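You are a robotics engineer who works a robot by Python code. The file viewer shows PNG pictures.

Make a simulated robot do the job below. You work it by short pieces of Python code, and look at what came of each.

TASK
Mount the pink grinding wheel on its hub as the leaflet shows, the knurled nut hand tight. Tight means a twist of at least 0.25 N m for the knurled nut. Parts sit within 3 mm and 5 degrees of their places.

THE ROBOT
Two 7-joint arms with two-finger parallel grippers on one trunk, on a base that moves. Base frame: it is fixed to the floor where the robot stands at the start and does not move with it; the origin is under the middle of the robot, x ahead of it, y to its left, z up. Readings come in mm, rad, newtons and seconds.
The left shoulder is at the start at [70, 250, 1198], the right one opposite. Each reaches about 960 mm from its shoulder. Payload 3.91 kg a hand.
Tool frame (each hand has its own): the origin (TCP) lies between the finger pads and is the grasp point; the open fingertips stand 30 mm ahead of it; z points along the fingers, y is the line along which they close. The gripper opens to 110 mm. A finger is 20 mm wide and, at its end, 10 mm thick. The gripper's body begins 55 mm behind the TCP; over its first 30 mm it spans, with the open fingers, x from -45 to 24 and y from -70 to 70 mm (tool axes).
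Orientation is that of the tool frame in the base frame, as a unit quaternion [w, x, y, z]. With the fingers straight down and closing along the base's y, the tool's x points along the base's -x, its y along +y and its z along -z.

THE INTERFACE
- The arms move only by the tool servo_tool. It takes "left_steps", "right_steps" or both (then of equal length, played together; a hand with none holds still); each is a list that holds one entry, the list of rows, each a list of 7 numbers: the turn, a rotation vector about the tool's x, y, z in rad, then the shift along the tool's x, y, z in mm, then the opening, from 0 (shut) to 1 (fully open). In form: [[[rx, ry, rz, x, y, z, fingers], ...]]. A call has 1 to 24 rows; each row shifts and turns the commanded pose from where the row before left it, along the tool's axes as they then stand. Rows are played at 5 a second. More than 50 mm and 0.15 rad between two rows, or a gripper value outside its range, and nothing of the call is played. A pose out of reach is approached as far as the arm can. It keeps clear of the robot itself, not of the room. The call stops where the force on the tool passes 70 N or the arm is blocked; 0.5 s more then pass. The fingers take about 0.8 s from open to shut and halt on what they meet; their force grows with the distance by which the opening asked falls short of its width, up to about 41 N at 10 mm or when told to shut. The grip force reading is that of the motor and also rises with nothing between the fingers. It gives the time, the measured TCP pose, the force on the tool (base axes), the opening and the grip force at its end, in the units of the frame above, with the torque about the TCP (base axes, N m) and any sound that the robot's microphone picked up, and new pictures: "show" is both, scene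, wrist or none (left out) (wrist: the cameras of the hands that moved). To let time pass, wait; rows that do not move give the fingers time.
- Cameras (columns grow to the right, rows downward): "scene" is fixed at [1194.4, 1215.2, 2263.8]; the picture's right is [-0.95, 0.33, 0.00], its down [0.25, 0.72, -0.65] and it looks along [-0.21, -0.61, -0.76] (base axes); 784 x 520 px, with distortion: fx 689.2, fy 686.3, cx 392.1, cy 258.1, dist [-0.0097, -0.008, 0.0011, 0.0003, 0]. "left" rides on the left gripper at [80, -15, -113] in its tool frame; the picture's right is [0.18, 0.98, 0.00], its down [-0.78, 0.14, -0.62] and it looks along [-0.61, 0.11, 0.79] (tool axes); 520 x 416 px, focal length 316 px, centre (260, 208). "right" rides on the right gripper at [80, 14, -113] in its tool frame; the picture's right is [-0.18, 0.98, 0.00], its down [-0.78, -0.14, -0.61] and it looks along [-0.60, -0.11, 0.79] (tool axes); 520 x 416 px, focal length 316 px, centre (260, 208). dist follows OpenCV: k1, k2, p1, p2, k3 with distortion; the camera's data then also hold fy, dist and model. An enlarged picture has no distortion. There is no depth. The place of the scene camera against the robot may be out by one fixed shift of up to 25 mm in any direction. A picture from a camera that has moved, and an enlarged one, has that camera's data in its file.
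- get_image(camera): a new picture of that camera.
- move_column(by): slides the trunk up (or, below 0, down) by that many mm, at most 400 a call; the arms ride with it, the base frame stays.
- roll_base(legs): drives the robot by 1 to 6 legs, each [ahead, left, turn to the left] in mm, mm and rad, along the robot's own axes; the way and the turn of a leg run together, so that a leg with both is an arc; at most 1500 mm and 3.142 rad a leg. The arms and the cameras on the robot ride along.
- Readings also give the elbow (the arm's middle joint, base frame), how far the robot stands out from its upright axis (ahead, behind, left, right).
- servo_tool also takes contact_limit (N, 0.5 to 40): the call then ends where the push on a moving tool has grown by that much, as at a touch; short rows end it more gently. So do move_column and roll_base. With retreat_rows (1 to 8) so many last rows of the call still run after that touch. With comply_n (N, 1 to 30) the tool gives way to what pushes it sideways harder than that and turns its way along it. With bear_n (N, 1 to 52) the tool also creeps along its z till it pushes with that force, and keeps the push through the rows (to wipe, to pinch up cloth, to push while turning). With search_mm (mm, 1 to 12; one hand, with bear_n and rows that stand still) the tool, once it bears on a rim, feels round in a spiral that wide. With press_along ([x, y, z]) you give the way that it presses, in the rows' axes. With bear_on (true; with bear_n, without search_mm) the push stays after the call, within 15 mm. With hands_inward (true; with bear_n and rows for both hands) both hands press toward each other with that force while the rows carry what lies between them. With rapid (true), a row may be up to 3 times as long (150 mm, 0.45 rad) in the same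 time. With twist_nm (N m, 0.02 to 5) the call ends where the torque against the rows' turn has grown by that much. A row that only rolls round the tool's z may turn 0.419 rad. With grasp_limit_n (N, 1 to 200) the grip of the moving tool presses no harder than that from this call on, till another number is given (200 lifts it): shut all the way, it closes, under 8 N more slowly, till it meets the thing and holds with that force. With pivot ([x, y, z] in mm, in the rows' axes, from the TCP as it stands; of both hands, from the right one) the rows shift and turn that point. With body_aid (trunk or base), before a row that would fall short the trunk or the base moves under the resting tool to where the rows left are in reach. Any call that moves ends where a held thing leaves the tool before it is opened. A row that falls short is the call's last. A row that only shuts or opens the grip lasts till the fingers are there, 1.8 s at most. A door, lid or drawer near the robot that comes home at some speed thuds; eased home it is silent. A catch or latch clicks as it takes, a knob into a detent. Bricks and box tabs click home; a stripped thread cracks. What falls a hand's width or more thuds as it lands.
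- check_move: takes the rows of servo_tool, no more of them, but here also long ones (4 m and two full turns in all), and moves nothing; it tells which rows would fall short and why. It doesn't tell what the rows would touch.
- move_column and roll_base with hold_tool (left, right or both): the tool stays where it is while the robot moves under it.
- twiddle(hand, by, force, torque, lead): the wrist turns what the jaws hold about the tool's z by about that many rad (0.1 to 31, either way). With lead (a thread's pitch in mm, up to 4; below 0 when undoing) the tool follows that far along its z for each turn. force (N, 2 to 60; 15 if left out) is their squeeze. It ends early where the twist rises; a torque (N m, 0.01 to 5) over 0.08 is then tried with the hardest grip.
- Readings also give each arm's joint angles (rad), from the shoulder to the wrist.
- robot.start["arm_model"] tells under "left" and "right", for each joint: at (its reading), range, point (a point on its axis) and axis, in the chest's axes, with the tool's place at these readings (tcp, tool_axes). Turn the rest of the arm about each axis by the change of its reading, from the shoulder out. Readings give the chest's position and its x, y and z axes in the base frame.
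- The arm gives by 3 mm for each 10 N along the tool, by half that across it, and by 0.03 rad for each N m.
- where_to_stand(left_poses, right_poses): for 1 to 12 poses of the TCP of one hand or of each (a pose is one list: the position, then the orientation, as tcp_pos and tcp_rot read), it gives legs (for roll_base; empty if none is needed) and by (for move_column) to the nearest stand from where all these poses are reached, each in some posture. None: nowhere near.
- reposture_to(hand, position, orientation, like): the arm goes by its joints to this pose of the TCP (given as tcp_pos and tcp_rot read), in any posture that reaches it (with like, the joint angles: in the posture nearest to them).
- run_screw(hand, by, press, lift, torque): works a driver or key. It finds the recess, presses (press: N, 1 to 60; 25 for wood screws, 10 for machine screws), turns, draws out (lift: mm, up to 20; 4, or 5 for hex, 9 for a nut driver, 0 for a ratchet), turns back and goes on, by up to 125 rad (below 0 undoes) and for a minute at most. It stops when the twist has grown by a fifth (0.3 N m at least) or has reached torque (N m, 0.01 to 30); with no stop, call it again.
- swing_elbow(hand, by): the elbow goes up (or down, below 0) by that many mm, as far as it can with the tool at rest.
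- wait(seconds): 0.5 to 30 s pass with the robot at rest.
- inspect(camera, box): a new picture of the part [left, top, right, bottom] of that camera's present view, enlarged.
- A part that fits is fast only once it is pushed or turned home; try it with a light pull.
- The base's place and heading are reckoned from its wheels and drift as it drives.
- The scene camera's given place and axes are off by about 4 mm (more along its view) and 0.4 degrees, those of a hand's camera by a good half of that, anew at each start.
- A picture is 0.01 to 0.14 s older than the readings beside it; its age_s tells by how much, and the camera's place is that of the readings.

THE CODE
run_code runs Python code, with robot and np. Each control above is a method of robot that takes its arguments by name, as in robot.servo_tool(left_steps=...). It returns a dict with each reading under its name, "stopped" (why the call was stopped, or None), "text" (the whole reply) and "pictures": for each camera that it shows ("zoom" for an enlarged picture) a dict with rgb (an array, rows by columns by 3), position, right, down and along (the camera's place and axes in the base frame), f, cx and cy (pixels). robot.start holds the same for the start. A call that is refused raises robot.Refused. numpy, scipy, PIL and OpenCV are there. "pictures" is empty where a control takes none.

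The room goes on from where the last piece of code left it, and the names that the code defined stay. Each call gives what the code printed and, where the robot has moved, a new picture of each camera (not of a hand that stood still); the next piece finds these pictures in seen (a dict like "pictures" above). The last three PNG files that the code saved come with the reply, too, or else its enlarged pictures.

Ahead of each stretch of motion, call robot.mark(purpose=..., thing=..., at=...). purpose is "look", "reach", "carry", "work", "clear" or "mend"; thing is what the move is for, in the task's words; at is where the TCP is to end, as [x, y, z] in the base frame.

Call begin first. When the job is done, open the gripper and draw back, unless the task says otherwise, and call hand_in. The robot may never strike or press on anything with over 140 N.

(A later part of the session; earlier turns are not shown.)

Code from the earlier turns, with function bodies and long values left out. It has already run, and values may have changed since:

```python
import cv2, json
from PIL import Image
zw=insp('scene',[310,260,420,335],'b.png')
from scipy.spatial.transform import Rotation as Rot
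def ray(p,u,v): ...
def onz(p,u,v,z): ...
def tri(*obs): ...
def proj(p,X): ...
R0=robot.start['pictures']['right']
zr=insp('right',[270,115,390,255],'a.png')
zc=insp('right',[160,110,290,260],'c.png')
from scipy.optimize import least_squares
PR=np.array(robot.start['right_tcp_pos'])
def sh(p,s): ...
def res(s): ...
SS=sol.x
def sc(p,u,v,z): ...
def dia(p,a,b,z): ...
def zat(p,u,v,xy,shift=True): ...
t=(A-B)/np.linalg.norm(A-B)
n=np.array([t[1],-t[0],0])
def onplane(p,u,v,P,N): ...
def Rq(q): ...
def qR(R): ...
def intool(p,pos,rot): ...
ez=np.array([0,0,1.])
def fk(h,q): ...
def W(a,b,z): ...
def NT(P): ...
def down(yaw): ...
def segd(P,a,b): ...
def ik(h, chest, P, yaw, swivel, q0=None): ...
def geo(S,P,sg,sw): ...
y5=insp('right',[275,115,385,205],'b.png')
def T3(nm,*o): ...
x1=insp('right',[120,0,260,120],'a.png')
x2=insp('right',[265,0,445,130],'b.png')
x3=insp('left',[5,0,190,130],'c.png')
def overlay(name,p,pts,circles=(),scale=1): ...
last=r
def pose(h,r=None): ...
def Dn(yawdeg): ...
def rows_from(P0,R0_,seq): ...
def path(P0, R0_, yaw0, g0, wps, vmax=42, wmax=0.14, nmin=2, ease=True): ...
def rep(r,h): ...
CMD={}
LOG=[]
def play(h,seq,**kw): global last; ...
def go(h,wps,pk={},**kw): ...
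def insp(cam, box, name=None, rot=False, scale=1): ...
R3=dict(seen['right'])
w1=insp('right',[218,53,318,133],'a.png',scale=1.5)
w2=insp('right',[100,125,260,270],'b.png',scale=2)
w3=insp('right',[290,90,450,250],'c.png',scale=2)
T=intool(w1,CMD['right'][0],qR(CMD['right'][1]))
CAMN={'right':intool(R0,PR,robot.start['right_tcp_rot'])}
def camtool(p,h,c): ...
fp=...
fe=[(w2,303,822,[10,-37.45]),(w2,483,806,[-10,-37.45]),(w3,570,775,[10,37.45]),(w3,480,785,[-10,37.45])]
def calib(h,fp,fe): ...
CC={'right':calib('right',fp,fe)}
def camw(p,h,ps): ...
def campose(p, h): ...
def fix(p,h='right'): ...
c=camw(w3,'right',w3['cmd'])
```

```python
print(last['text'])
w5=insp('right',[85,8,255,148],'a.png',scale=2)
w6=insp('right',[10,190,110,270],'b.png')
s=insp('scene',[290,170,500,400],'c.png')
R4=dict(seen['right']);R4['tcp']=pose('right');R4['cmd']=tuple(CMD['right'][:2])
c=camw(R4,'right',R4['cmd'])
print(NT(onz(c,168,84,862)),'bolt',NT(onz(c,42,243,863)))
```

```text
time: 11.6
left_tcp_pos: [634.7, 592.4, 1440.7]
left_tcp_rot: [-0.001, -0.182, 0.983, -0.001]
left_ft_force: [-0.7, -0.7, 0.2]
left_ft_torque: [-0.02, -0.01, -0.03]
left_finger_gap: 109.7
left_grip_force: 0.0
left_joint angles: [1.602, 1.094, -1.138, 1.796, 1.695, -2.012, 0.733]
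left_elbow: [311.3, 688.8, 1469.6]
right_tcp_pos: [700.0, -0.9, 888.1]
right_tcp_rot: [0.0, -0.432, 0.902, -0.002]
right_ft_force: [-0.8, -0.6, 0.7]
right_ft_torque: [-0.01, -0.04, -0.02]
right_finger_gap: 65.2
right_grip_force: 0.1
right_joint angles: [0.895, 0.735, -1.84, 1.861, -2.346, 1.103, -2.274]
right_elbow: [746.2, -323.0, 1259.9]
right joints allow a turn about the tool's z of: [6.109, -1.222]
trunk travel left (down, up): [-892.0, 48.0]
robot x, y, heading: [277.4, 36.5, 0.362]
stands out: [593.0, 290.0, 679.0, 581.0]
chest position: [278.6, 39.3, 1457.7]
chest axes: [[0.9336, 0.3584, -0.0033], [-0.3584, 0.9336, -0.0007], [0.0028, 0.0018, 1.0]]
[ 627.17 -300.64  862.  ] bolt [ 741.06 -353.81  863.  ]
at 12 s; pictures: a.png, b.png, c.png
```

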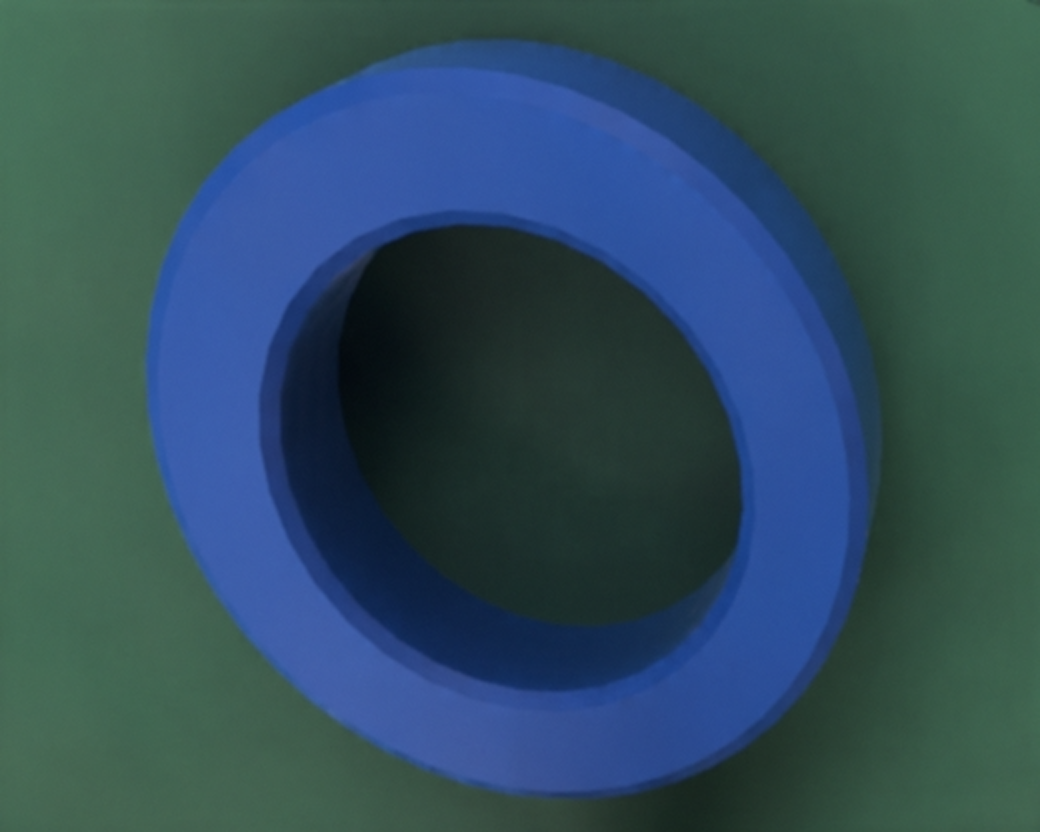

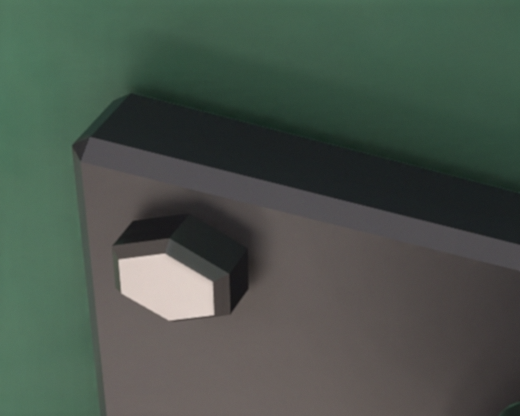

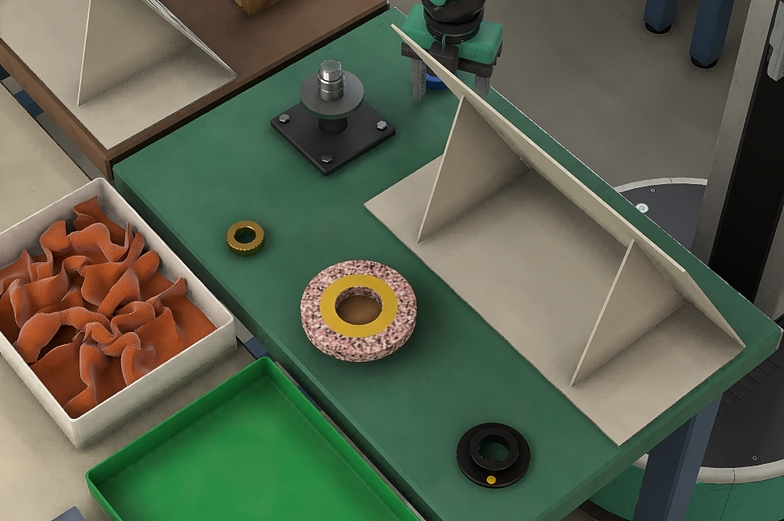

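```python
from scipy.ndimage import map_coordinates, gaussian_filter
def circ3(c,uvs,z):
    P=np.array([onz(c,u,v,z) for u,v in uvs])[:,:2]
    A=np.c_[2*P,np.ones(len(P))];x=np.linalg.lstsq(A,(P**2).sum(1),rcond=None)[0]
    rad=np.sqrt(x[2]+x[0]**2+x[1]**2);return np.r_[x[:2],z],rad,(np.linalg.norm(P-x[:2],axis=1)-rad).round(2)
def edges(c,C,rad,a0=0,a1=360,win=1.2,N=60,sig=2):
    im=gaussian_filter(c['rgb'].astype(float),(sig,sig,0));out=[]
    for a in np.radians(np.linspace(a0,a1,N)):
        rs=rad+np.linspace(-win,win,61);uv=proj(c,np.array(C)+rs[:,None]*(np.cos(a)*n+np.sin(a)*t))
        if uv.min()<1 or uv[:,0].max()>im.shape[1]-2 or uv[:,1].max()>im.shape[0]-2: continue
        v=np.stack([map_coordinates(im[...,k],[uv[:,1],uv[:,0]],order=1) for k in range(3)],1)
        g=np.linalg.norm(np.gradient(v,axis=0),axis=1);i=np.argmax(gaussian_filter(g,2))
        if 2<i<58: out.append(uv[i])
    return np.array(out)
c=camw(w5,'right',w5['cmd'])
outer=[(146,365),(215,165),(440,66),(868,510),(790,706),(570,798),(330,718),(215,575)]
inner=[(281,420),(330,282),(475,225),(650,290),(742,495),(690,640),(550,691),(380,622)]
ibot=[(339,370),(385,510),(480,595),(590,625),(680,605)]
obot=[(500,39),(650,76),(780,183),(850,295),(881,430)]
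for z in (858,860,862):
    print(z)
    for nm,uv,dz in [('outer',outer,-1),('inner',inner,-1),('ibot',ibot,-13),('obot',obot,-13),('ibot',ibot,-15),('obot',obot,-15)]:
        C,rad,e=circ3(c,uv,z+dz);print('  ',nm,NT(C),round(2*rad,2),np.abs(e).max())
print(NT(campose(w5,'right')[0]))
T3('bolt',(camw(w6,'right',w6['cmd']),167,287),(camw(w2,'right',w2['cmd']),208,153))
T3('plate corner',(camw(w6,'right',w6['cmd']),131,95),(camw(w2,'right',w2['cmd']),174,25))
T3('bolt',(fix(w6),167,287),(fix(w2),208,153))
T3('plate corner',(fix(w6),131,95),(fix(w2),174,25))
```

```text
858
   outer [ 630.36 -300.71  857.  ] 50.71 0.62
   inner [ 630.39 -300.68  857.  ] 32.75 0.24
   ibot [ 629.49 -300.18  845.  ] 33.04 0.06
   obot [ 630.33 -300.84  845.  ] 50.88 0.13
   ibot [ 630.19 -300.46  843.  ] 33.48 0.07
   obot [ 631.04 -301.13  843.  ] 51.55 0.13
860
   outer [ 629.59 -300.4   859.  ] 49.98 0.61
   inner [ 629.62 -300.36  859.  ] 32.28 0.24
   ibot [ 628.8  -299.89  847.  ] 32.6 0.06
   obot [ 629.62 -300.55  847.  ] 50.2 0.13
   ibot [ 629.49 -300.18  845.  ] 33.04 0.06
   obot [ 630.33 -300.84  845.  ] 50.88 0.13
862
   outer [ 628.82 -300.08  861.  ] 49.24 0.6
   inner [ 628.85 -300.05  861.  ] 31.81 0.24
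   ibot [ 628.1  -299.61  849.  ] 32.16 0.06
   obot [ 628.91 -300.26  849.  ] 49.52 0.13
   ibot [ 628.8  -299.89  847.  ] 32.6 0.06
   obot [ 629.62 -300.55  847.  ] 50.2 0.13
[ 654.11 -252.15  886.18]
bolt [821.99 -63.65 861.93] NT [ 744.51 -354.16  861.93] [0.4, 0.4]
plate corner [816.67 -78.51 844.4 ] NT [ 734.22 -366.12  844.4 ] [0.5, 0.5]
bolt [822.82 -64.16 863.2 ] NT [ 745.1  -354.93  863.2 ] [0.1, 0.1]
plate corner [817.24 -78.95 846.1 ] NT [ 734.59 -366.74  846.1 ] [0.3, 0.3]
at 12 s; pictures: none, as the robot has not moved
```

```python
robot.mark(purpose="mend", thing="blue bush", at=W(630,-300.5,882).round().tolist())
r=go('right',[(651,-256,906,30,68),(642,-276,913,30,70),(631,-298.5,904,30,70),(630,-300.5,882,30,70)],pk=dict(vmax=17))
w7=insp('right',[180,100,340,240],'a.png',scale=2)
```

```text
right t 13.5 stop None NT [ 630.68 -303.31  883.8 ] yaw 30.17 tilt [ 0.3 -4. ] gap 70.8 grip 0.1 F [-0.6  -0.73  0.7 ] M [-0.01  0.   -0.01] 
   elbow [ 549. -602. 1275.] forearm clear 162 q [0.874, 0.857, -1.864, 1.911, -2.386, 1.044, -2.307] chest z 1457.7
   meas-cmd [ 0.68 -2.81  1.8 ] [-3.99 -0.31  2.98]
["right joints allow a turn about the tool's z of: [6.109, -1.047]"]
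at 13 s; pictures: scene, right, a.png
```

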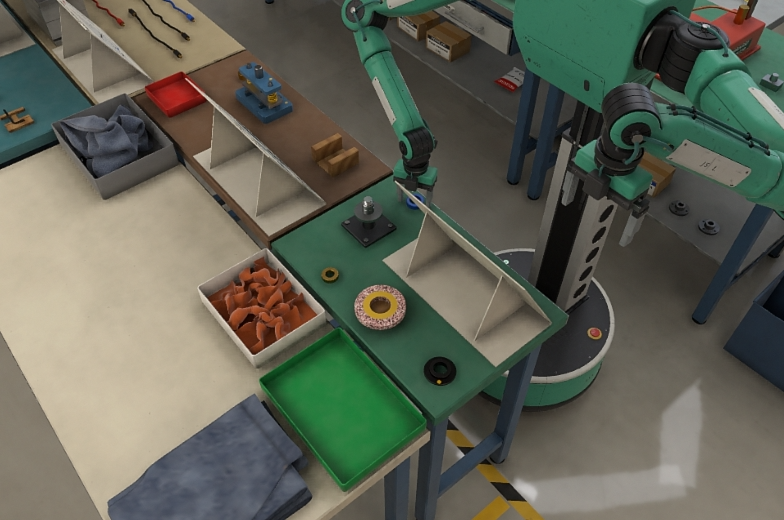

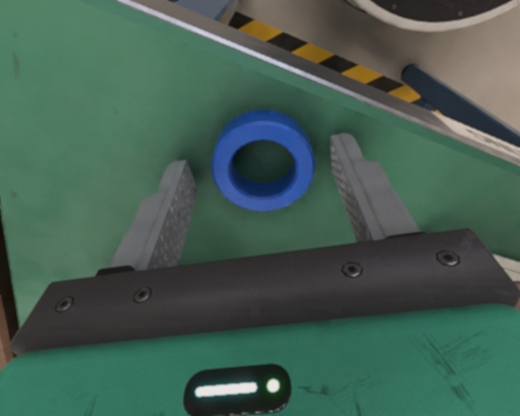

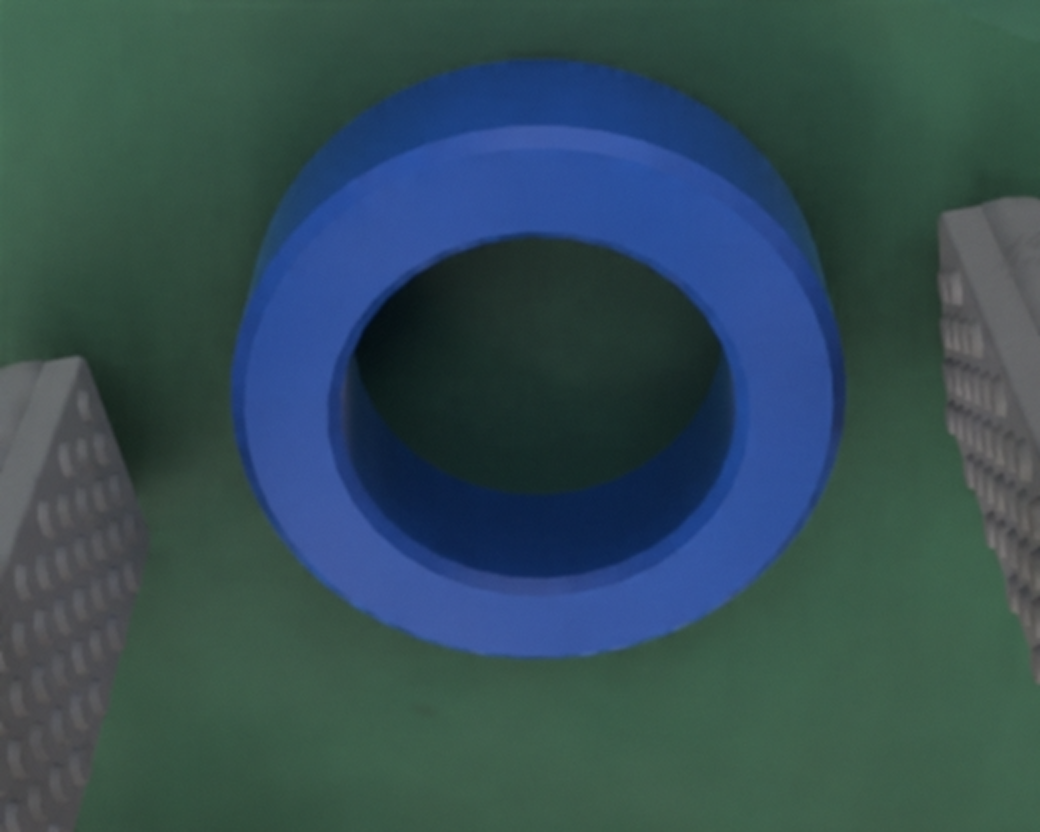

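```python
ct=camtool(w7,'right',CC['right'])
inner=[(343,410),(390,298),(540,237),(680,288),(735,405),(690,520),(540,577),(392,522)]
outer=[(232,395),(310,220),(540,125),(760,208),(845,385),(770,570),(540,658),(320,583)]
for z in (22,24,26):
    for uv in (inner,outer):
        C,rad,e=circ3(ct,uv,z);print(C,round(2*rad,2),np.abs(e).max())
robot.mark(purpose="reach", thing="blue bush", at=W(630,-300.5,881).round().tolist())
P,R,g=CMD['right']
r=play('right',[(P-1*ez,R,58/110),(P-1*ez,R,0)],grasp_limit_n=30)
w8=insp('right',[180,100,340,240],'a.png',scale=2)
```

```text
[ 1.51  1.68 22.  ] 31.87 0.2
[ 1.41  1.61 22.  ] 49.58 0.18
[ 0.32  1.49 24.  ] 32.36 0.2
[ 0.21  1.42 24.  ] 50.34 0.19
[-0.88  1.3  26.  ] 32.84 0.21
[-0.98  1.24 26.  ] 51.09 0.19
right t 14.5 stop None NT [ 631.17 -303.71  883.1 ] yaw 30.07 tilt [4.  0.3] gap 48.7 grip 18.4 F [-0.16 -0.69 -0.3 ] M [ 0.02 -0.01  0.  ] 
   elbow [ 545. -605. 1278.] forearm clear 163 q [0.873, 0.859, -1.864, 1.908, -2.388, 1.033, -2.309] chest z 1457.7
   meas-cmd [ 1.17 -3.21  2.1 ] [ 0.31 -3.99  1.17]
["right joints allow a turn about the tool's z of: [6.109, -1.047]"]
at 15 s; pictures: scene, right, a.png
```

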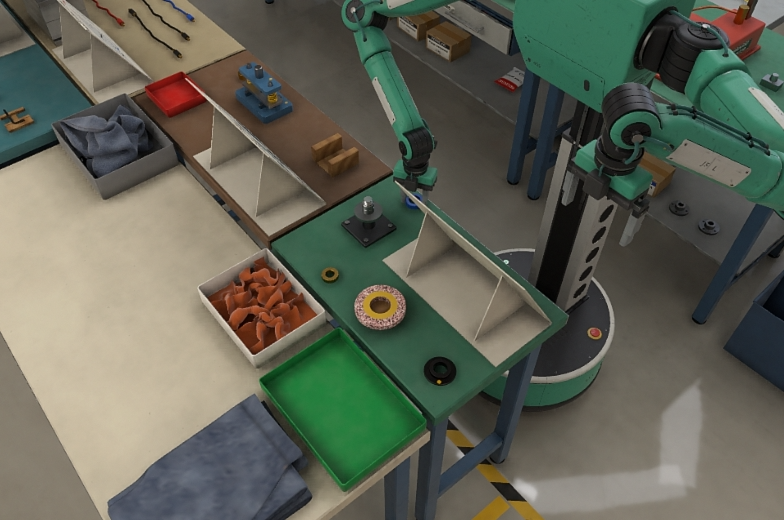

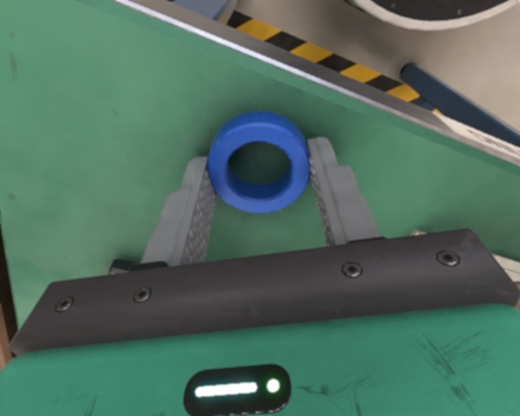

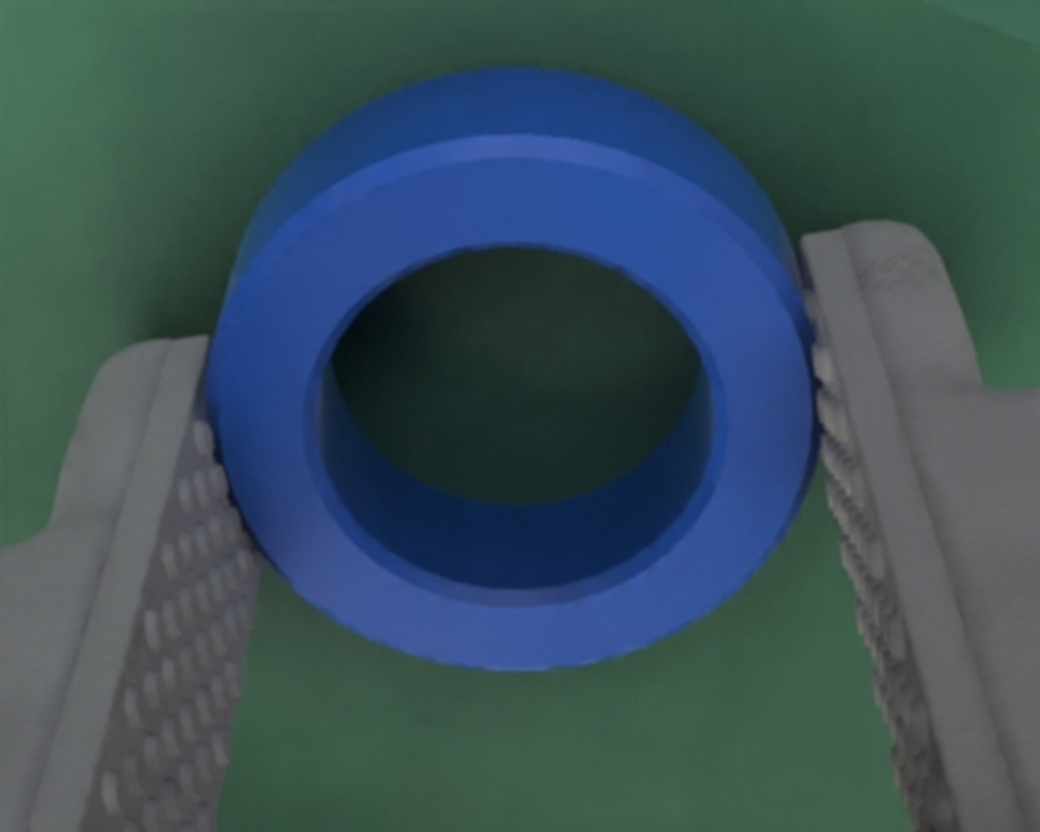

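```python
robot.mark(purpose="carry", thing="blue bush", at=W(787,-313,950).round().tolist())
r=go('right',[(633,-301,925,29,0),(700,-306,1005,16,0),(770,-312,1022,3,0),(786.5,-312.5,1010,0,0)],pk=dict(vmax=30))
v1=insp('right',[160,70,360,230],'a.png',scale=2)
v2=insp('right',[170,0,370,130],'b.png',scale=2)
v3=insp('scene',[335,170,415,230],'c.png')
```

```text
right t 17.0 stop None NT [ 787.89 -314.31 1010.4 ] yaw -0.03 tilt [-2.3 -1.6] gap 48.3 grip 24.4 F [1.34 0.13 0.7 ] M [ 0.01  0.04 -0.02] 
   elbow [ 592. -603. 1331.] forearm clear 147 q [1.107, 0.85, -1.648, 1.794, -1.983, 1.234, -2.112] chest z 1457.6
   meas-cmd [ 1.39 -1.81  0.4 ] [-1.6   2.33 -0.59]
["right joints allow a turn about the tool's z of: [5.76, -0.873]"]
at 17 s; pictures: scene, right, a.png, b.png, c.png
```

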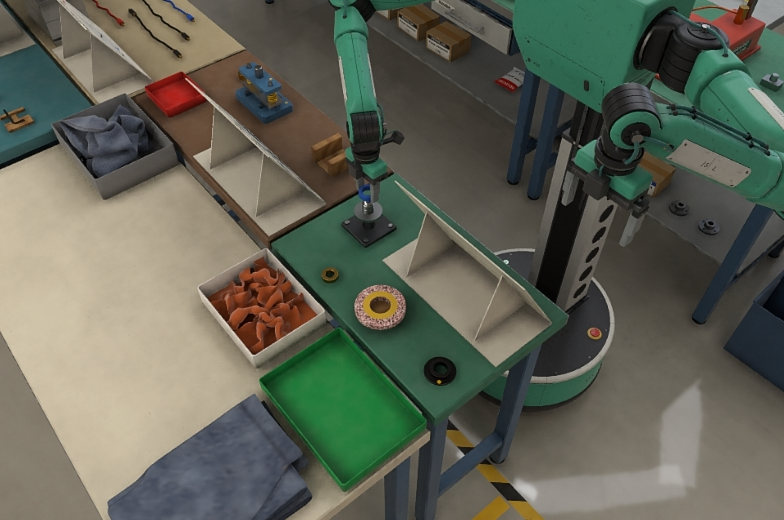

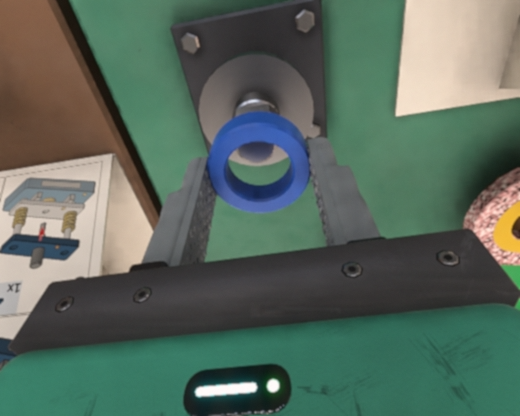

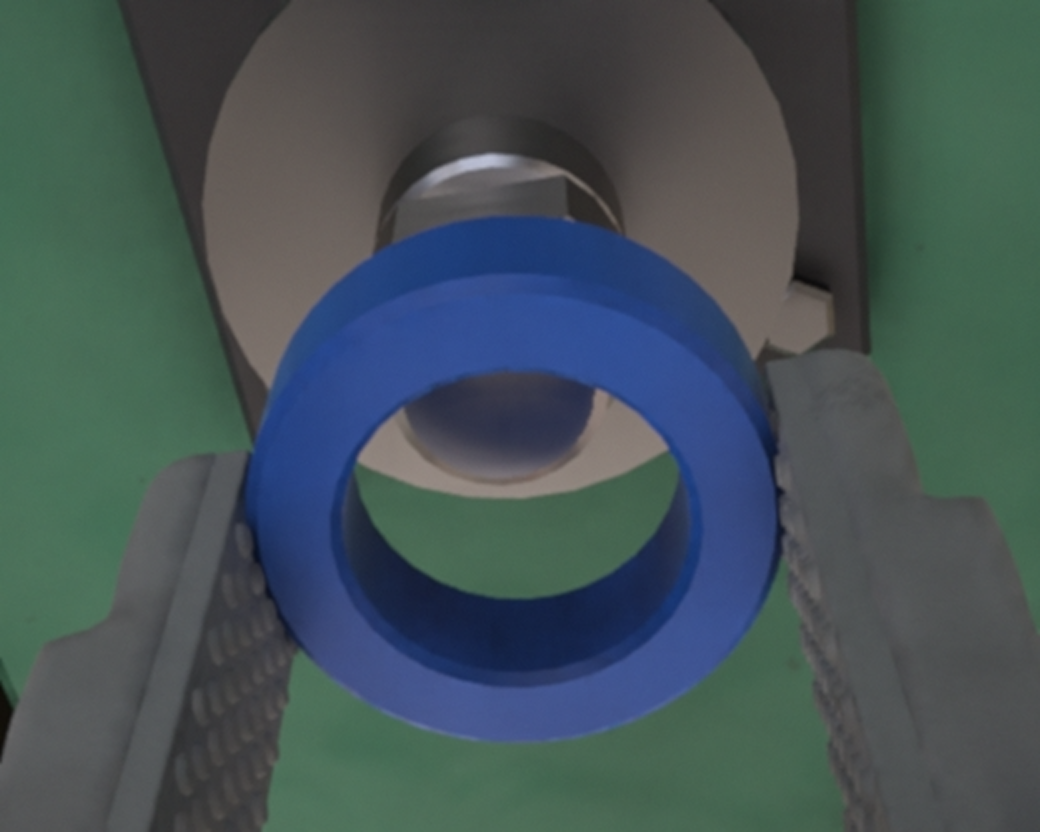

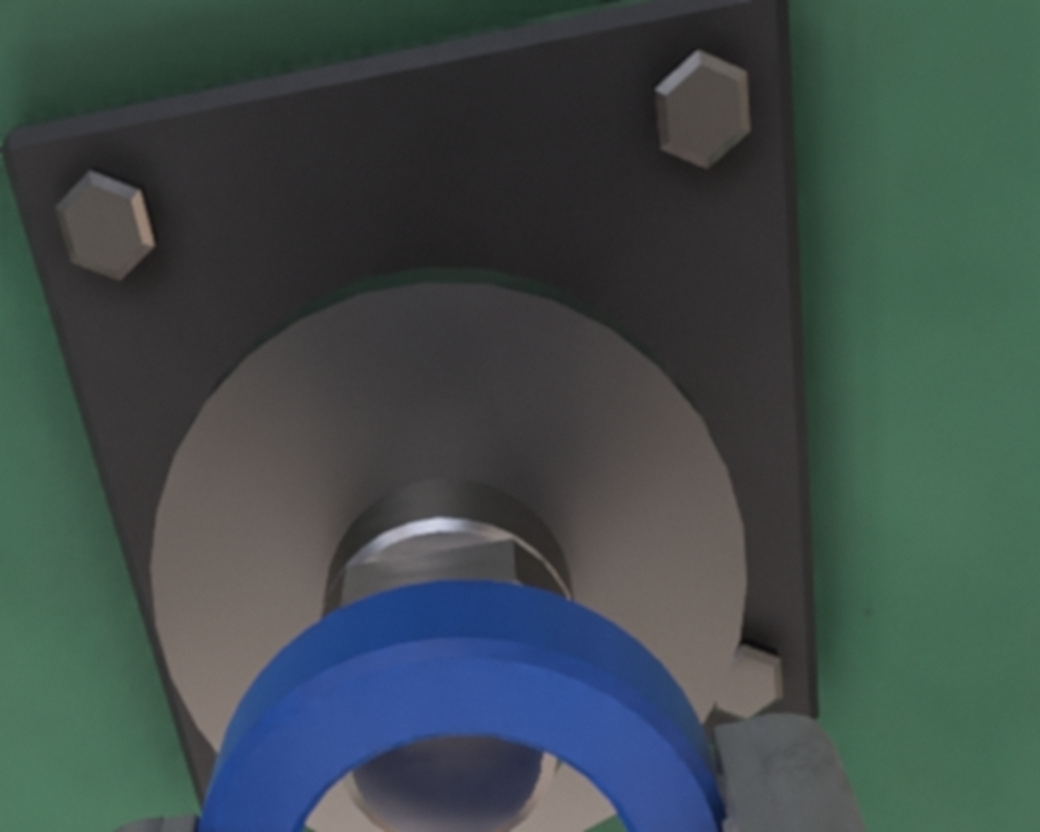

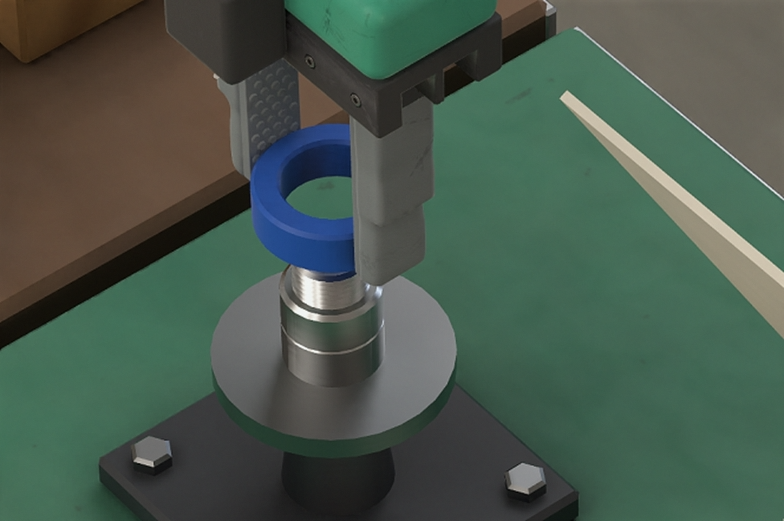

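```python
c1=camtool(v1,'right',CC['right']);c2=camtool(v2,'right',CC['right'])
def uvto(pa,pb,uvs): return [((u-pa['cx'])/pa['f']*pb['f']+pb['cx'],(v-pa['cy'])/pa['f']*pb['f']+pb['cy']) for u,v in uvs]
def fitc(c,C,rad,arcs,win=1.2,it=2):
    for _ in range(it):
        uv=np.vstack([e for e in [edges(c,C,rad,a,b,win=win,N=max(5,int((b-a)/4))) for a,b in arcs] if len(e)])
        for k in range(3):
            C,rad,e=circ3(c,uv,C[2]); uv=uv[np.abs(e)<=max(0.12,2*e.std())]
        win=min(win,0.6)
    return C,rad,uv
def bysize(c,uv,D,z0):
    C0,r0,_=circ3(c,uv,z0);O=np.array(c['position']);return O+(C0-O)*(D/2/r0)
disc=[(152,570),(200,410),(310,318),(450,282),(600,324),(700,415),(746,580)]+uvto(v1,v2,[(510,497),(380,474),(640,466),(240,340),(780,305)])
C,rad,e=circ3(c2,disc,96);print(C,2*rad,e)
for D in (75,76):print('disc',D,bysize(c2,disc,D,96))
for z in (146,148,150):
    A,B=onz(c2,103,228,z),onz(c2,704,113,z);d=B-A;print(z,np.linalg.norm(d),(A+B)/2+np.array([-d[1],d[0],0])/2,np.degrees(np.arctan2(d[0],d[1])))
bo=[(249,510),(320,353),(515,273),(700,347),(784,505),(715,668),(515,742),(325,673)]
C,rad,e=circ3(c1,bo,23);print('bush',C,2*rad,e)
bi=[(344,525),(385,422),(515,372),(640,415),(690,518),(650,632),(515,687),(388,637)]
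C,rad,e=circ3(c1,bi,23);print('bush',C,2*rad,e)
bb=[(357,490),(415,566),(515,599),(615,567),(672,495)];bb2=[(270,390),(370,258),(515,216),(660,255),(755,370)]
for z in (35,36,37): print([ (x[0],2*x[1]) for x in (circ3(c1,bb,z),circ3(c1,bb2,z))])
print('flat',onz(c1,398,203,81),onz(c1,566,176,81))
# scene view
cs=sh(v3,SS)
C,rad,e=circ3(cs,[(211,349),(250,292),(420,294),(456,345),(415,410),(335,433),(250,412)],917.5);print('disc',NT(C),2*rad,e)
Cd=C
for z in (988,991,994):
    C,rad,e=circ3(cs,[(250,178),(275,139),(332,124),(275,218),(332,234)],z);print('bush',NT(C-Cd),2*rad,e)
```

```text
[-0.31 -2.57 96.  ] 76.24147023084359 [-0.01  0.19 -0.21  0.11 -0.01  0.21 -0.07 -0.09  0.34  0.14 -0.33 -0.27]
disc 75 [ 0.99 -2.3  92.66]
disc 76 [-0.06 -2.52 95.35]
146 84.08823344004728 [ -0.23  -2.75 146.  ] -0.606554088037947
148 84.74727301819613 [ -0.86  -2.88 148.  ] -0.6065540880379484
150 85.40631259634497 [ -1.49  -3.01 150.  ] -0.6065540880379499
bush [ 0.11 -0.55 23.  ] 50.1362793615804 [-0.15 -0.08  0.49 -0.39 -0.08  0.16  0.03  0.01]
bush [-0.58 -0.62 23.  ] 33.68961725471045 [-0.63  0.19  0.33  0.17 -0.54 -0.05  0.47  0.03]
[(array([ 0.98, -0.48, 35.  ]), np.float64(32.32999575812737)), (array([ 1.11, -0.38, 35.  ]), np.float64(49.722467722015594))]
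[(array([ 0.44, -0.58, 36.  ]), np.float64(32.554222842509105)), (array([ 0.57, -0.48, 36.  ]), np.float64(50.06732158617886))]
[(array([-0.11, -0.68, 37.  ]), np.float64(32.77844992689082)), (array([ 0.02, -0.58, 37.  ]), np.float64(50.41217545034211))]
flat [ 12.19 -12.54  81.  ] [11.85  7.46 81.  ]
disc [ 786.63 -313.03  917.5 ] 73.20469088538783 [ 1.11 -0.52 -1.07  1.44 -0.   -0.94 -0.09]
bush [-2.51 -1.9  70.5 ] 46.93485551073254 [ 0.17  0.18 -0.18 -0.44  0.26]
bush [-0.67  0.55 73.5 ] 46.82277956765928 [ 0.17  0.18 -0.18 -0.44  0.26]
bush [ 1.18  3.   76.5 ] 46.71070362454639 [ 0.17  0.18 -0.18 -0.44  0.26]
at 17 s; pictures: none, as the robot has not moved
```

```python
R=Dn(0)
seq=[(W(786.8,-314.3,z),R,0) for z in (1004,998,993,988,984,980,975,970,965,960,956,953,951,949.5)]
r=play('right',seq,contact_limit=7)
v4=insp('right',[160,70,360,230],'a.png',scale=2)
v5=insp('scene',[335,180,415,240],'c.png')
```

```text
right t 20.2 stop None NT [ 788.18 -315.5   952.9 ] yaw 0.08 tilt [2.7 3.6] gap 48.3 grip 24.5 F [4.03 1.56 1.  ] M [ 0.03 -0.11  0.  ] 
   elbow [ 589. -587. 1308.] forearm clear 125 q [1.028, 0.805, -1.672, 1.688, -2.039, 1.14, -2.136] chest z 1458.6
   meas-cmd [ 1.38 -1.2   3.4 ] [ 3.57 -2.7   1.38]
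["right joints allow a turn about the tool's z of: [5.76, -0.873]"]
at 20 s; pictures: scene, right, a.png, c.png
```

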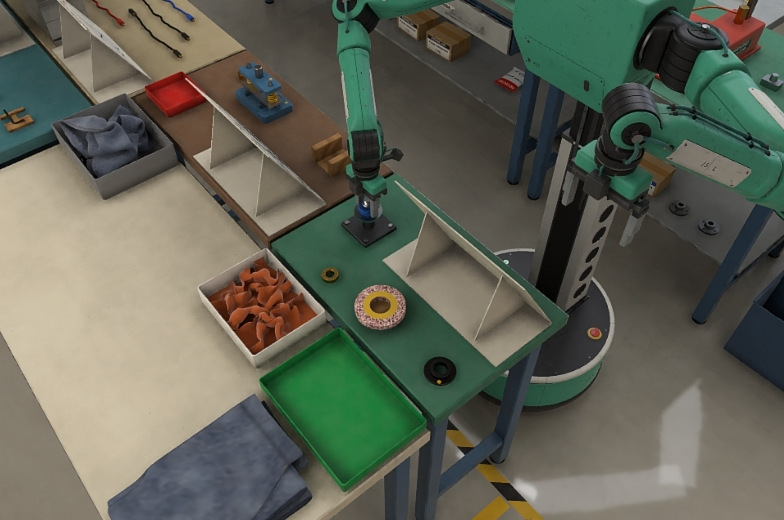

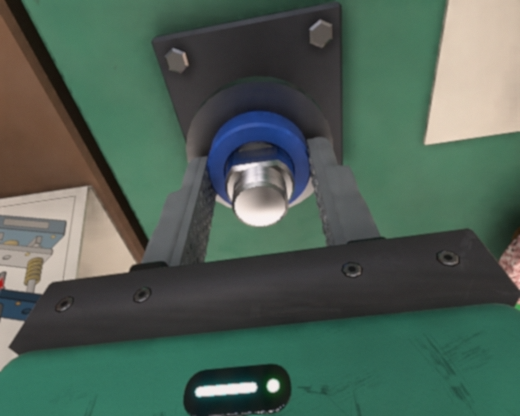

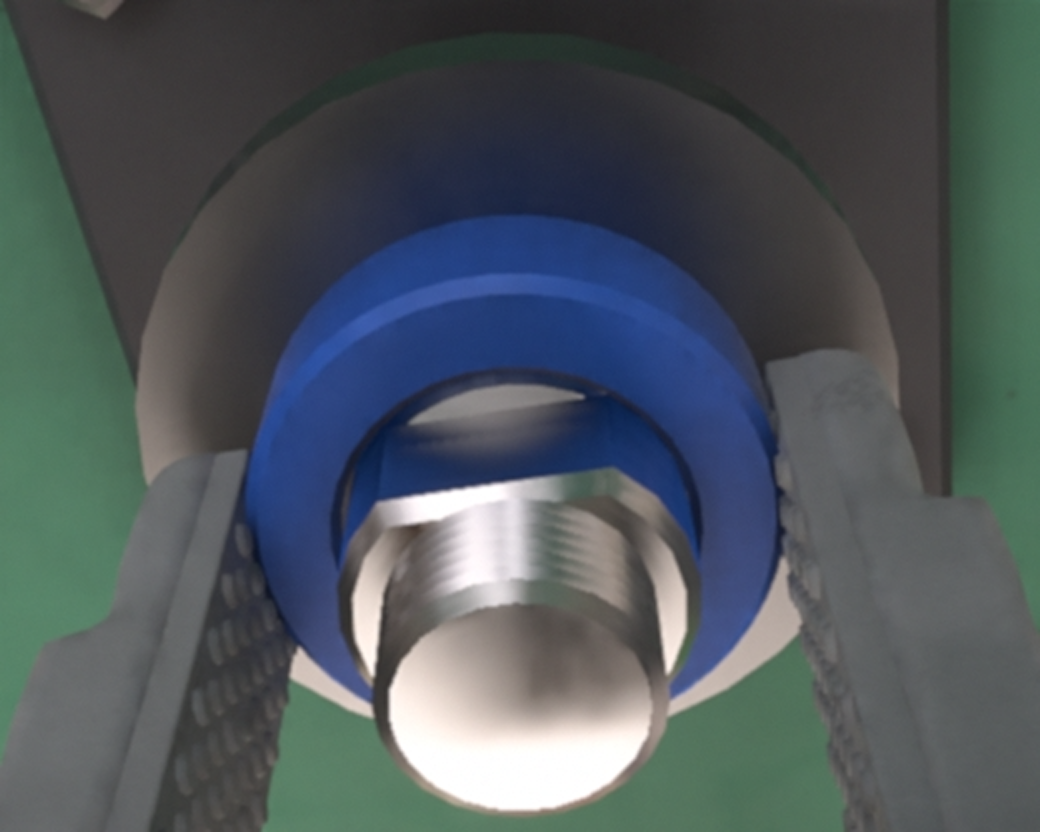

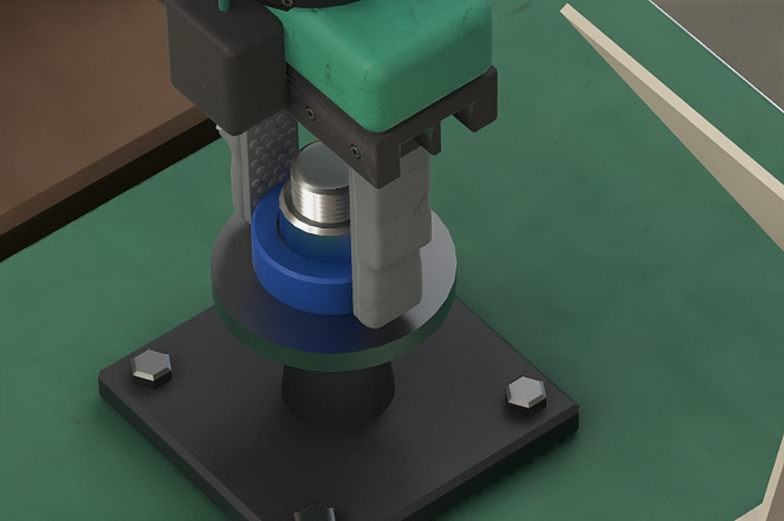

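```python
c=camtool(v4,'right',CC['right'])
disc=[(137,405),(165,272),(265,143),(520,58),(705,100),(845,220),(897,352),(372,717),(300,680),(672,713),(798,638)]
print('disc',bysize(c,disc,76,37),circ3(c,disc,37))
print('bush bottom',bysize(c,[(270,390),(370,258),(515,215),(660,255),(755,370)],50.2,37))
print('bush top',bysize(c,[(249,510),(320,353),(515,273),(700,347),(784,505)],50.2,37))
top=[(388,705),(430,630),(520,604),(615,632),(653,705),(612,782),(520,811),(428,782)]
for z in (-4,-5,-6,-7):print('top',circ3(c,top,z)[:2])
for z in (22,23): print('flat bottom',onz(c,408,424,z),onz(c,586,398,z))
for z in (7,8,9): print('flat top',onz(c,378,501,z),onz(c,613,467,z),circ3(c,[(338,600),(352,540),(378,501),(613,467),(675,520),(702,590),(685,660)],z)[:2])
print(NT(campose(v4,'right')[0]),NT(campose(v1,'right')[0]))
for l in LOG: print(NT(l[3]-l[1]))
```

```text
disc [ 0.91 -0.06 37.74] (array([ 1.31,  0.01, 37.  ]), np.float64(37.80842845162034), array([ 0.05,  0.01,  0.08, -0.09, -0.01,  0.  , -0.08,  0.05, -0.11,
       -0.2 ,  0.29]))
bush bottom [ 0.32 -0.52 36.59]
bush top [-0.38 -0.69 24.42]
top (array([-0.21, -0.25, -4.  ]), np.float64(10.680221344943527))
top (array([ 0.55, -0.11, -5.  ]), np.float64(10.578683048082723))
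top (array([ 1.32,  0.02, -6.  ]), np.float64(10.477144751221916))
top (array([ 2.08,  0.16, -7.  ]), np.float64(10.375606454361106))
flat bottom [13.57 -7.88 22.  ] [13.27  8.06 22.  ]
flat bottom [13.06 -8.05 23.  ] [12.76  8.01 23.  ]
flat top [14.8 -9.3  7. ] [14.51  9.93  7.  ] (array([2.51, 0.18, 7.  ]), np.float64(15.448287801518926))
flat top [14.24 -9.5   8.  ] [13.95  9.9   8.  ] (array([1.84, 0.07, 8.  ]), np.float64(15.581251594920667))
flat top [13.68 -9.7   9.  ] [13.38  9.86  9.  ] (array([ 1.17, -0.05,  9.  ]), np.float64(15.714215388322417))
[ 788.48 -315.39  949.83] [ 788.72 -313.71 1009.39]
[ 1.39 -2.08  2.5 ]
[-0.37 -0.84  2.1 ]
[ 0.68 -2.81  1.8 ]
[ 1.17 -3.21  2.1 ]
[ 1.39 -1.81  0.4 ]
[ 1.38 -1.2   3.4 ]
at 20 s; pictures: none, as the robot has not moved
```

```python
wc=NT(onz(fix(x2),125,237,882));print(wc)
wc2=NT(onz(x3,119,172,884));print(wc2)
robot.mark(purpose="clear", thing="blue bush", at=W(787,-314,1010).round().tolist())
P,R,g=CMD['right']
seq=[(W(787.3,-314.1,949),R,60/110),(W(787.3,-314.1,949),R,62/110),(W(787.3,-314.1,960),R,62/110),(W(787.3,-314.1,982),R,62/110),(W(788,-314,1008),R,62/110)]
r=play('right',seq)
v6=insp('right',[160,0,360,200],'b.png',scale=2)
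robot.mark(purpose="reach", thing="pink grinding wheel", at=W(949,-112,904).round().tolist())
r=go('right',[(850,-305,1045,-35,62),(925,-230,1045,-100,62),(947,-125,1000,-160,62),(949,-112,955,-180,62)],pk=dict(wmax=0.143))
v7=insp('right',[20,10,320,250],'a.png',scale=2)
```

```text
[952.95 -67.19 882.  ]
[950.13 -75.47 884.  ]
right t 22.8 stop None NT [ 789.67 -316.93 1008.4 ] yaw 0.08 tilt [4.3 1.2] gap 60.2 grip 0.0 F [ 0.75  0.57 -0.5 ] M [ 0.02 -0.03 -0.01] 
   elbow [ 586. -603. 1328.] forearm clear 148 q [1.098, 0.855, -1.641, 1.789, -1.988, 1.229, -2.126] chest z 1456.7
   meas-cmd [ 1.67 -2.93  0.4 ] [ 1.24 -4.3   1.38]
["right joints allow a turn about the tool's z of: [5.76, -0.873]"]
right t 28.7 stop None NT [ 950.78 -113.9   955.1 ] yaw -179.81 tilt [-4.3 -1.2] gap 60.2 grip 0.1 F [-0.5   0.09  0.7 ] M [-0.03 -0.01 -0.02] 
   elbow [ 675. -353. 1241.] forearm clear 84 q [0.99, 0.141, -1.321, 0.916, -2.124, 1.342, 0.763] chest z 1457.2
   meas-cmd [ 1.78 -1.9   0.1 ] [-1.24  4.3   3.35]
["right joints allow a turn about the tool's z of: [2.443, -3.84]"]
at 29 s; pictures: scene, right, b.png, a.png
```

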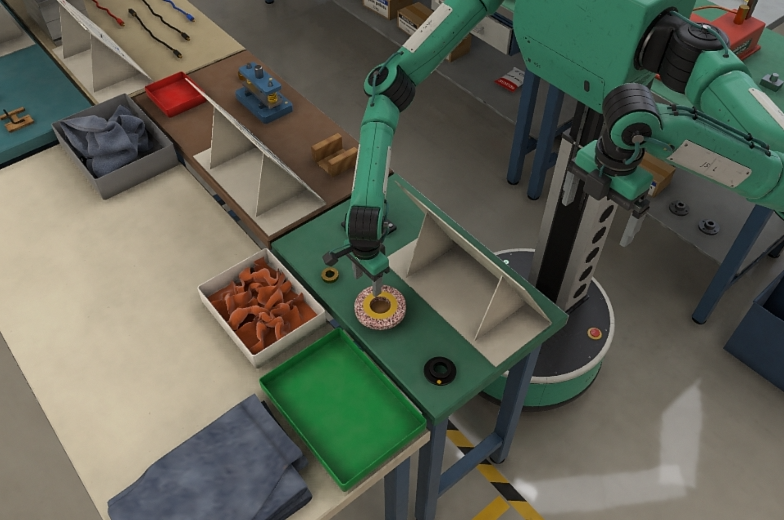

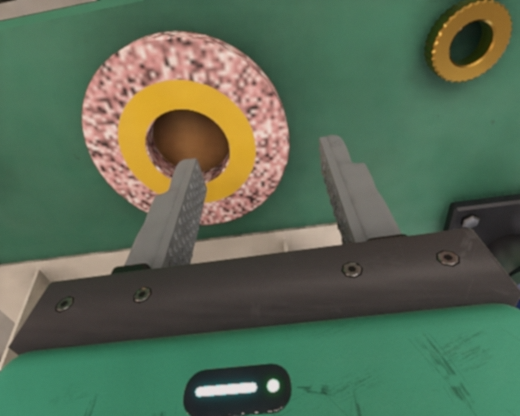

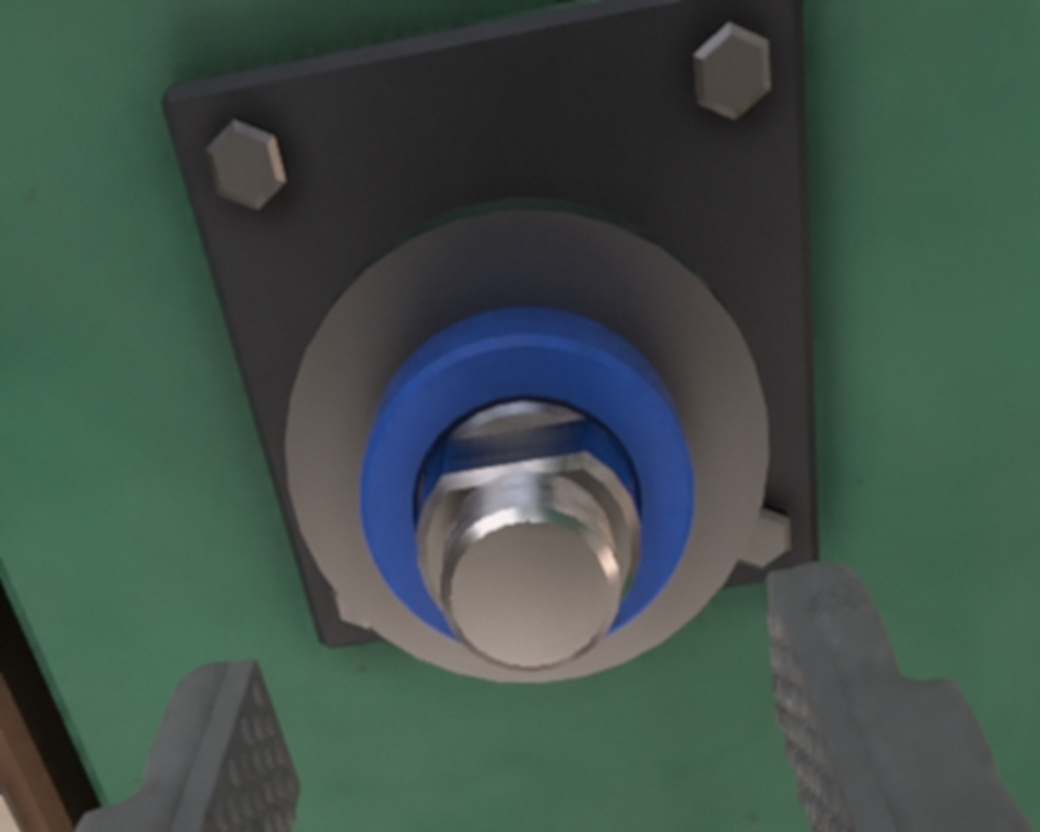

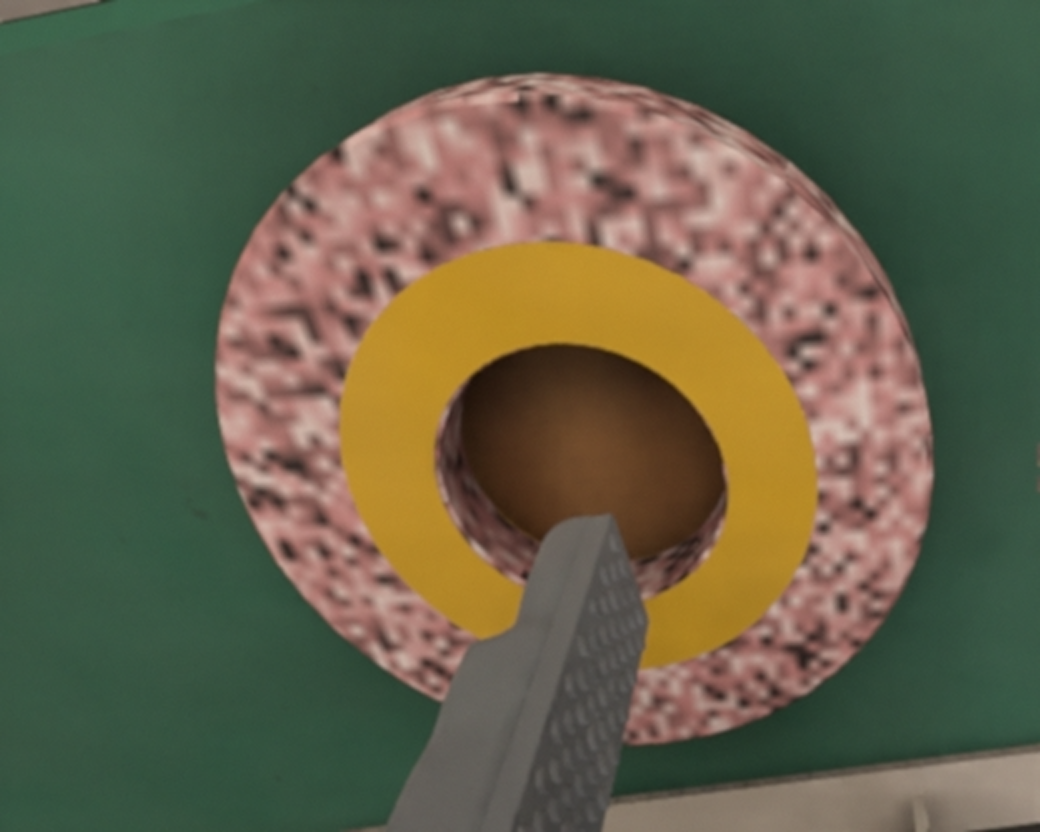

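```python
c=camtool(v7,'right',CC['right'])
bl=[(340,430),(400,293),(555,241),(720,303),(818,480),(775,607),(660,668),(400,577)]
C,rad,_=circ3(c,bl,74)
C,rad,uv=fitc(c,C,rad,[(0,360)]);print(C,2*rad,len(uv))
Cw=bysize(c,uv,84,74);print('blotter 84',Cw)
bo=[(435,450),(470,377),(565,344),(670,382),(728,490),(705,557),(650,599),(520,583),(460,528)]
C,rad,_=circ3(c,bo,Cw[2]);C,rad,uv=fitc(c,C,rad,[(0,360)],win=.7);print('bore',C,2*rad,len(uv))
print('od top',circ3(c,[(216,375),(250,245),(330,153),(245,500),(330,620),(440,698),(650,745),(800,705),(880,636),(928,530)],Cw[2]+0.8))
for d in (14,16,18): print('bottom',circ3(c,[(540,72),(660,92),(780,157),(870,255),(915,345)],Cw[2]+d)[:2],circ3(c,[(460,425),(480,490),(535,540),(650,557),(700,527),(722,490)],Cw[2]+d)[:2])
for ps in (v7['cmd'],v7['tcp'],campose(v7,'right')): print(NT(ps[0]),NT(ps[0]+ps[1].apply(Cw)))
cs=sh(zw,SS)
for rad0 in (42,26):
    C,rad,uv=fitc(cs,np.array([907.5,274.5,885]),rad0,[(0,360)]);print('scene',C,2*rad)
v8=insp('right',[400,0,520,96],'a.png',scale=1.5)
c6=camtool(v6,'right',CC['right'])
C,rad,uv=fitc(c6,np.array([0,-1,95.]),38,[(0,360)],win=2);Cd=bysize(c6,uv,76,95);print('disc',Cd)
for ps in (v6['cmd'],v6['tcp'],campose(v6,'right')): print(NT(ps[0]),NT(ps[0]+ps[1].apply(Cd)))
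print('bush',circ3(c6,[(361,490),(410,375),(527,333),(643,372),(694,487),(660,588),(400,595)],Cd[2]-14))
print('top',circ3(c6,[(451,597),(535,523),(620,592),(535,666),(475,545),(595,647)],Cd[2]-43))
```

```text
[ -5.73 -48.09  74.  ] 86.72129341601645 75
blotter 84 [ -3.04 -46.15  68.24]
bore [ -3.16 -46.26  68.24] 51.78222741588139 57
od top (array([ -3.16, -45.14,  69.04]), np.float64(62.882725228413086), array([ 0.48, -0.05, -0.16,  0.22, -0.22, -0.54, -0.09,  0.63,  0.29,
       -0.58]))
bottom (array([ -4.  , -47.67,  82.24]), np.float64(64.40166436372537)) (array([ -2.69, -46.07,  82.24]), np.float64(25.094630217435885))
bottom (array([ -4.88, -48.32,  84.24]), np.float64(65.07453481105644)) (array([ -3.56, -46.7 ,  84.24]), np.float64(25.35681963795))
bottom (array([ -5.76, -48.96,  86.24]), np.float64(65.74740525837433)) (array([ -4.42, -47.33,  86.24]), np.float64(25.619009058464083))
[ 949. -112.  955.] [945.96 -65.85 886.76]
[ 950.78 -113.9   955.1 ] [947.29 -67.85 886.82]
[ 950.74 -114.72  954.54] [947.32 -68.6  886.31]
scene [907.45 274.45 885.  ] 84.32381266802714
scene [907.41 274.45 885.  ] 51.84284610863401
disc [ 1.88  1.29 93.4 ]
[ 788. -314. 1008.] [ 786.12 -312.71  914.6 ]
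[ 789.67 -316.93 1008.4 ] [ 788.19 -315.53  914.99]
[ 789.41 -318.54 1006.96] [ 787.75 -317.05  913.56]
bush (array([ 2.58,  1.47, 79.4 ]), np.float64(24.915140542514152), array([-0.07,  0.23, -0.35,  0.25, -0.07,  0.  ,  0.01]))
top (array([ 1.46,  2.22, 50.4 ]), np.float64(10.838036615530555), array([ 0.42, -0.43,  0.32, -0.51,  0.01,  0.14]))
at 29 s; pictures: a.png
```

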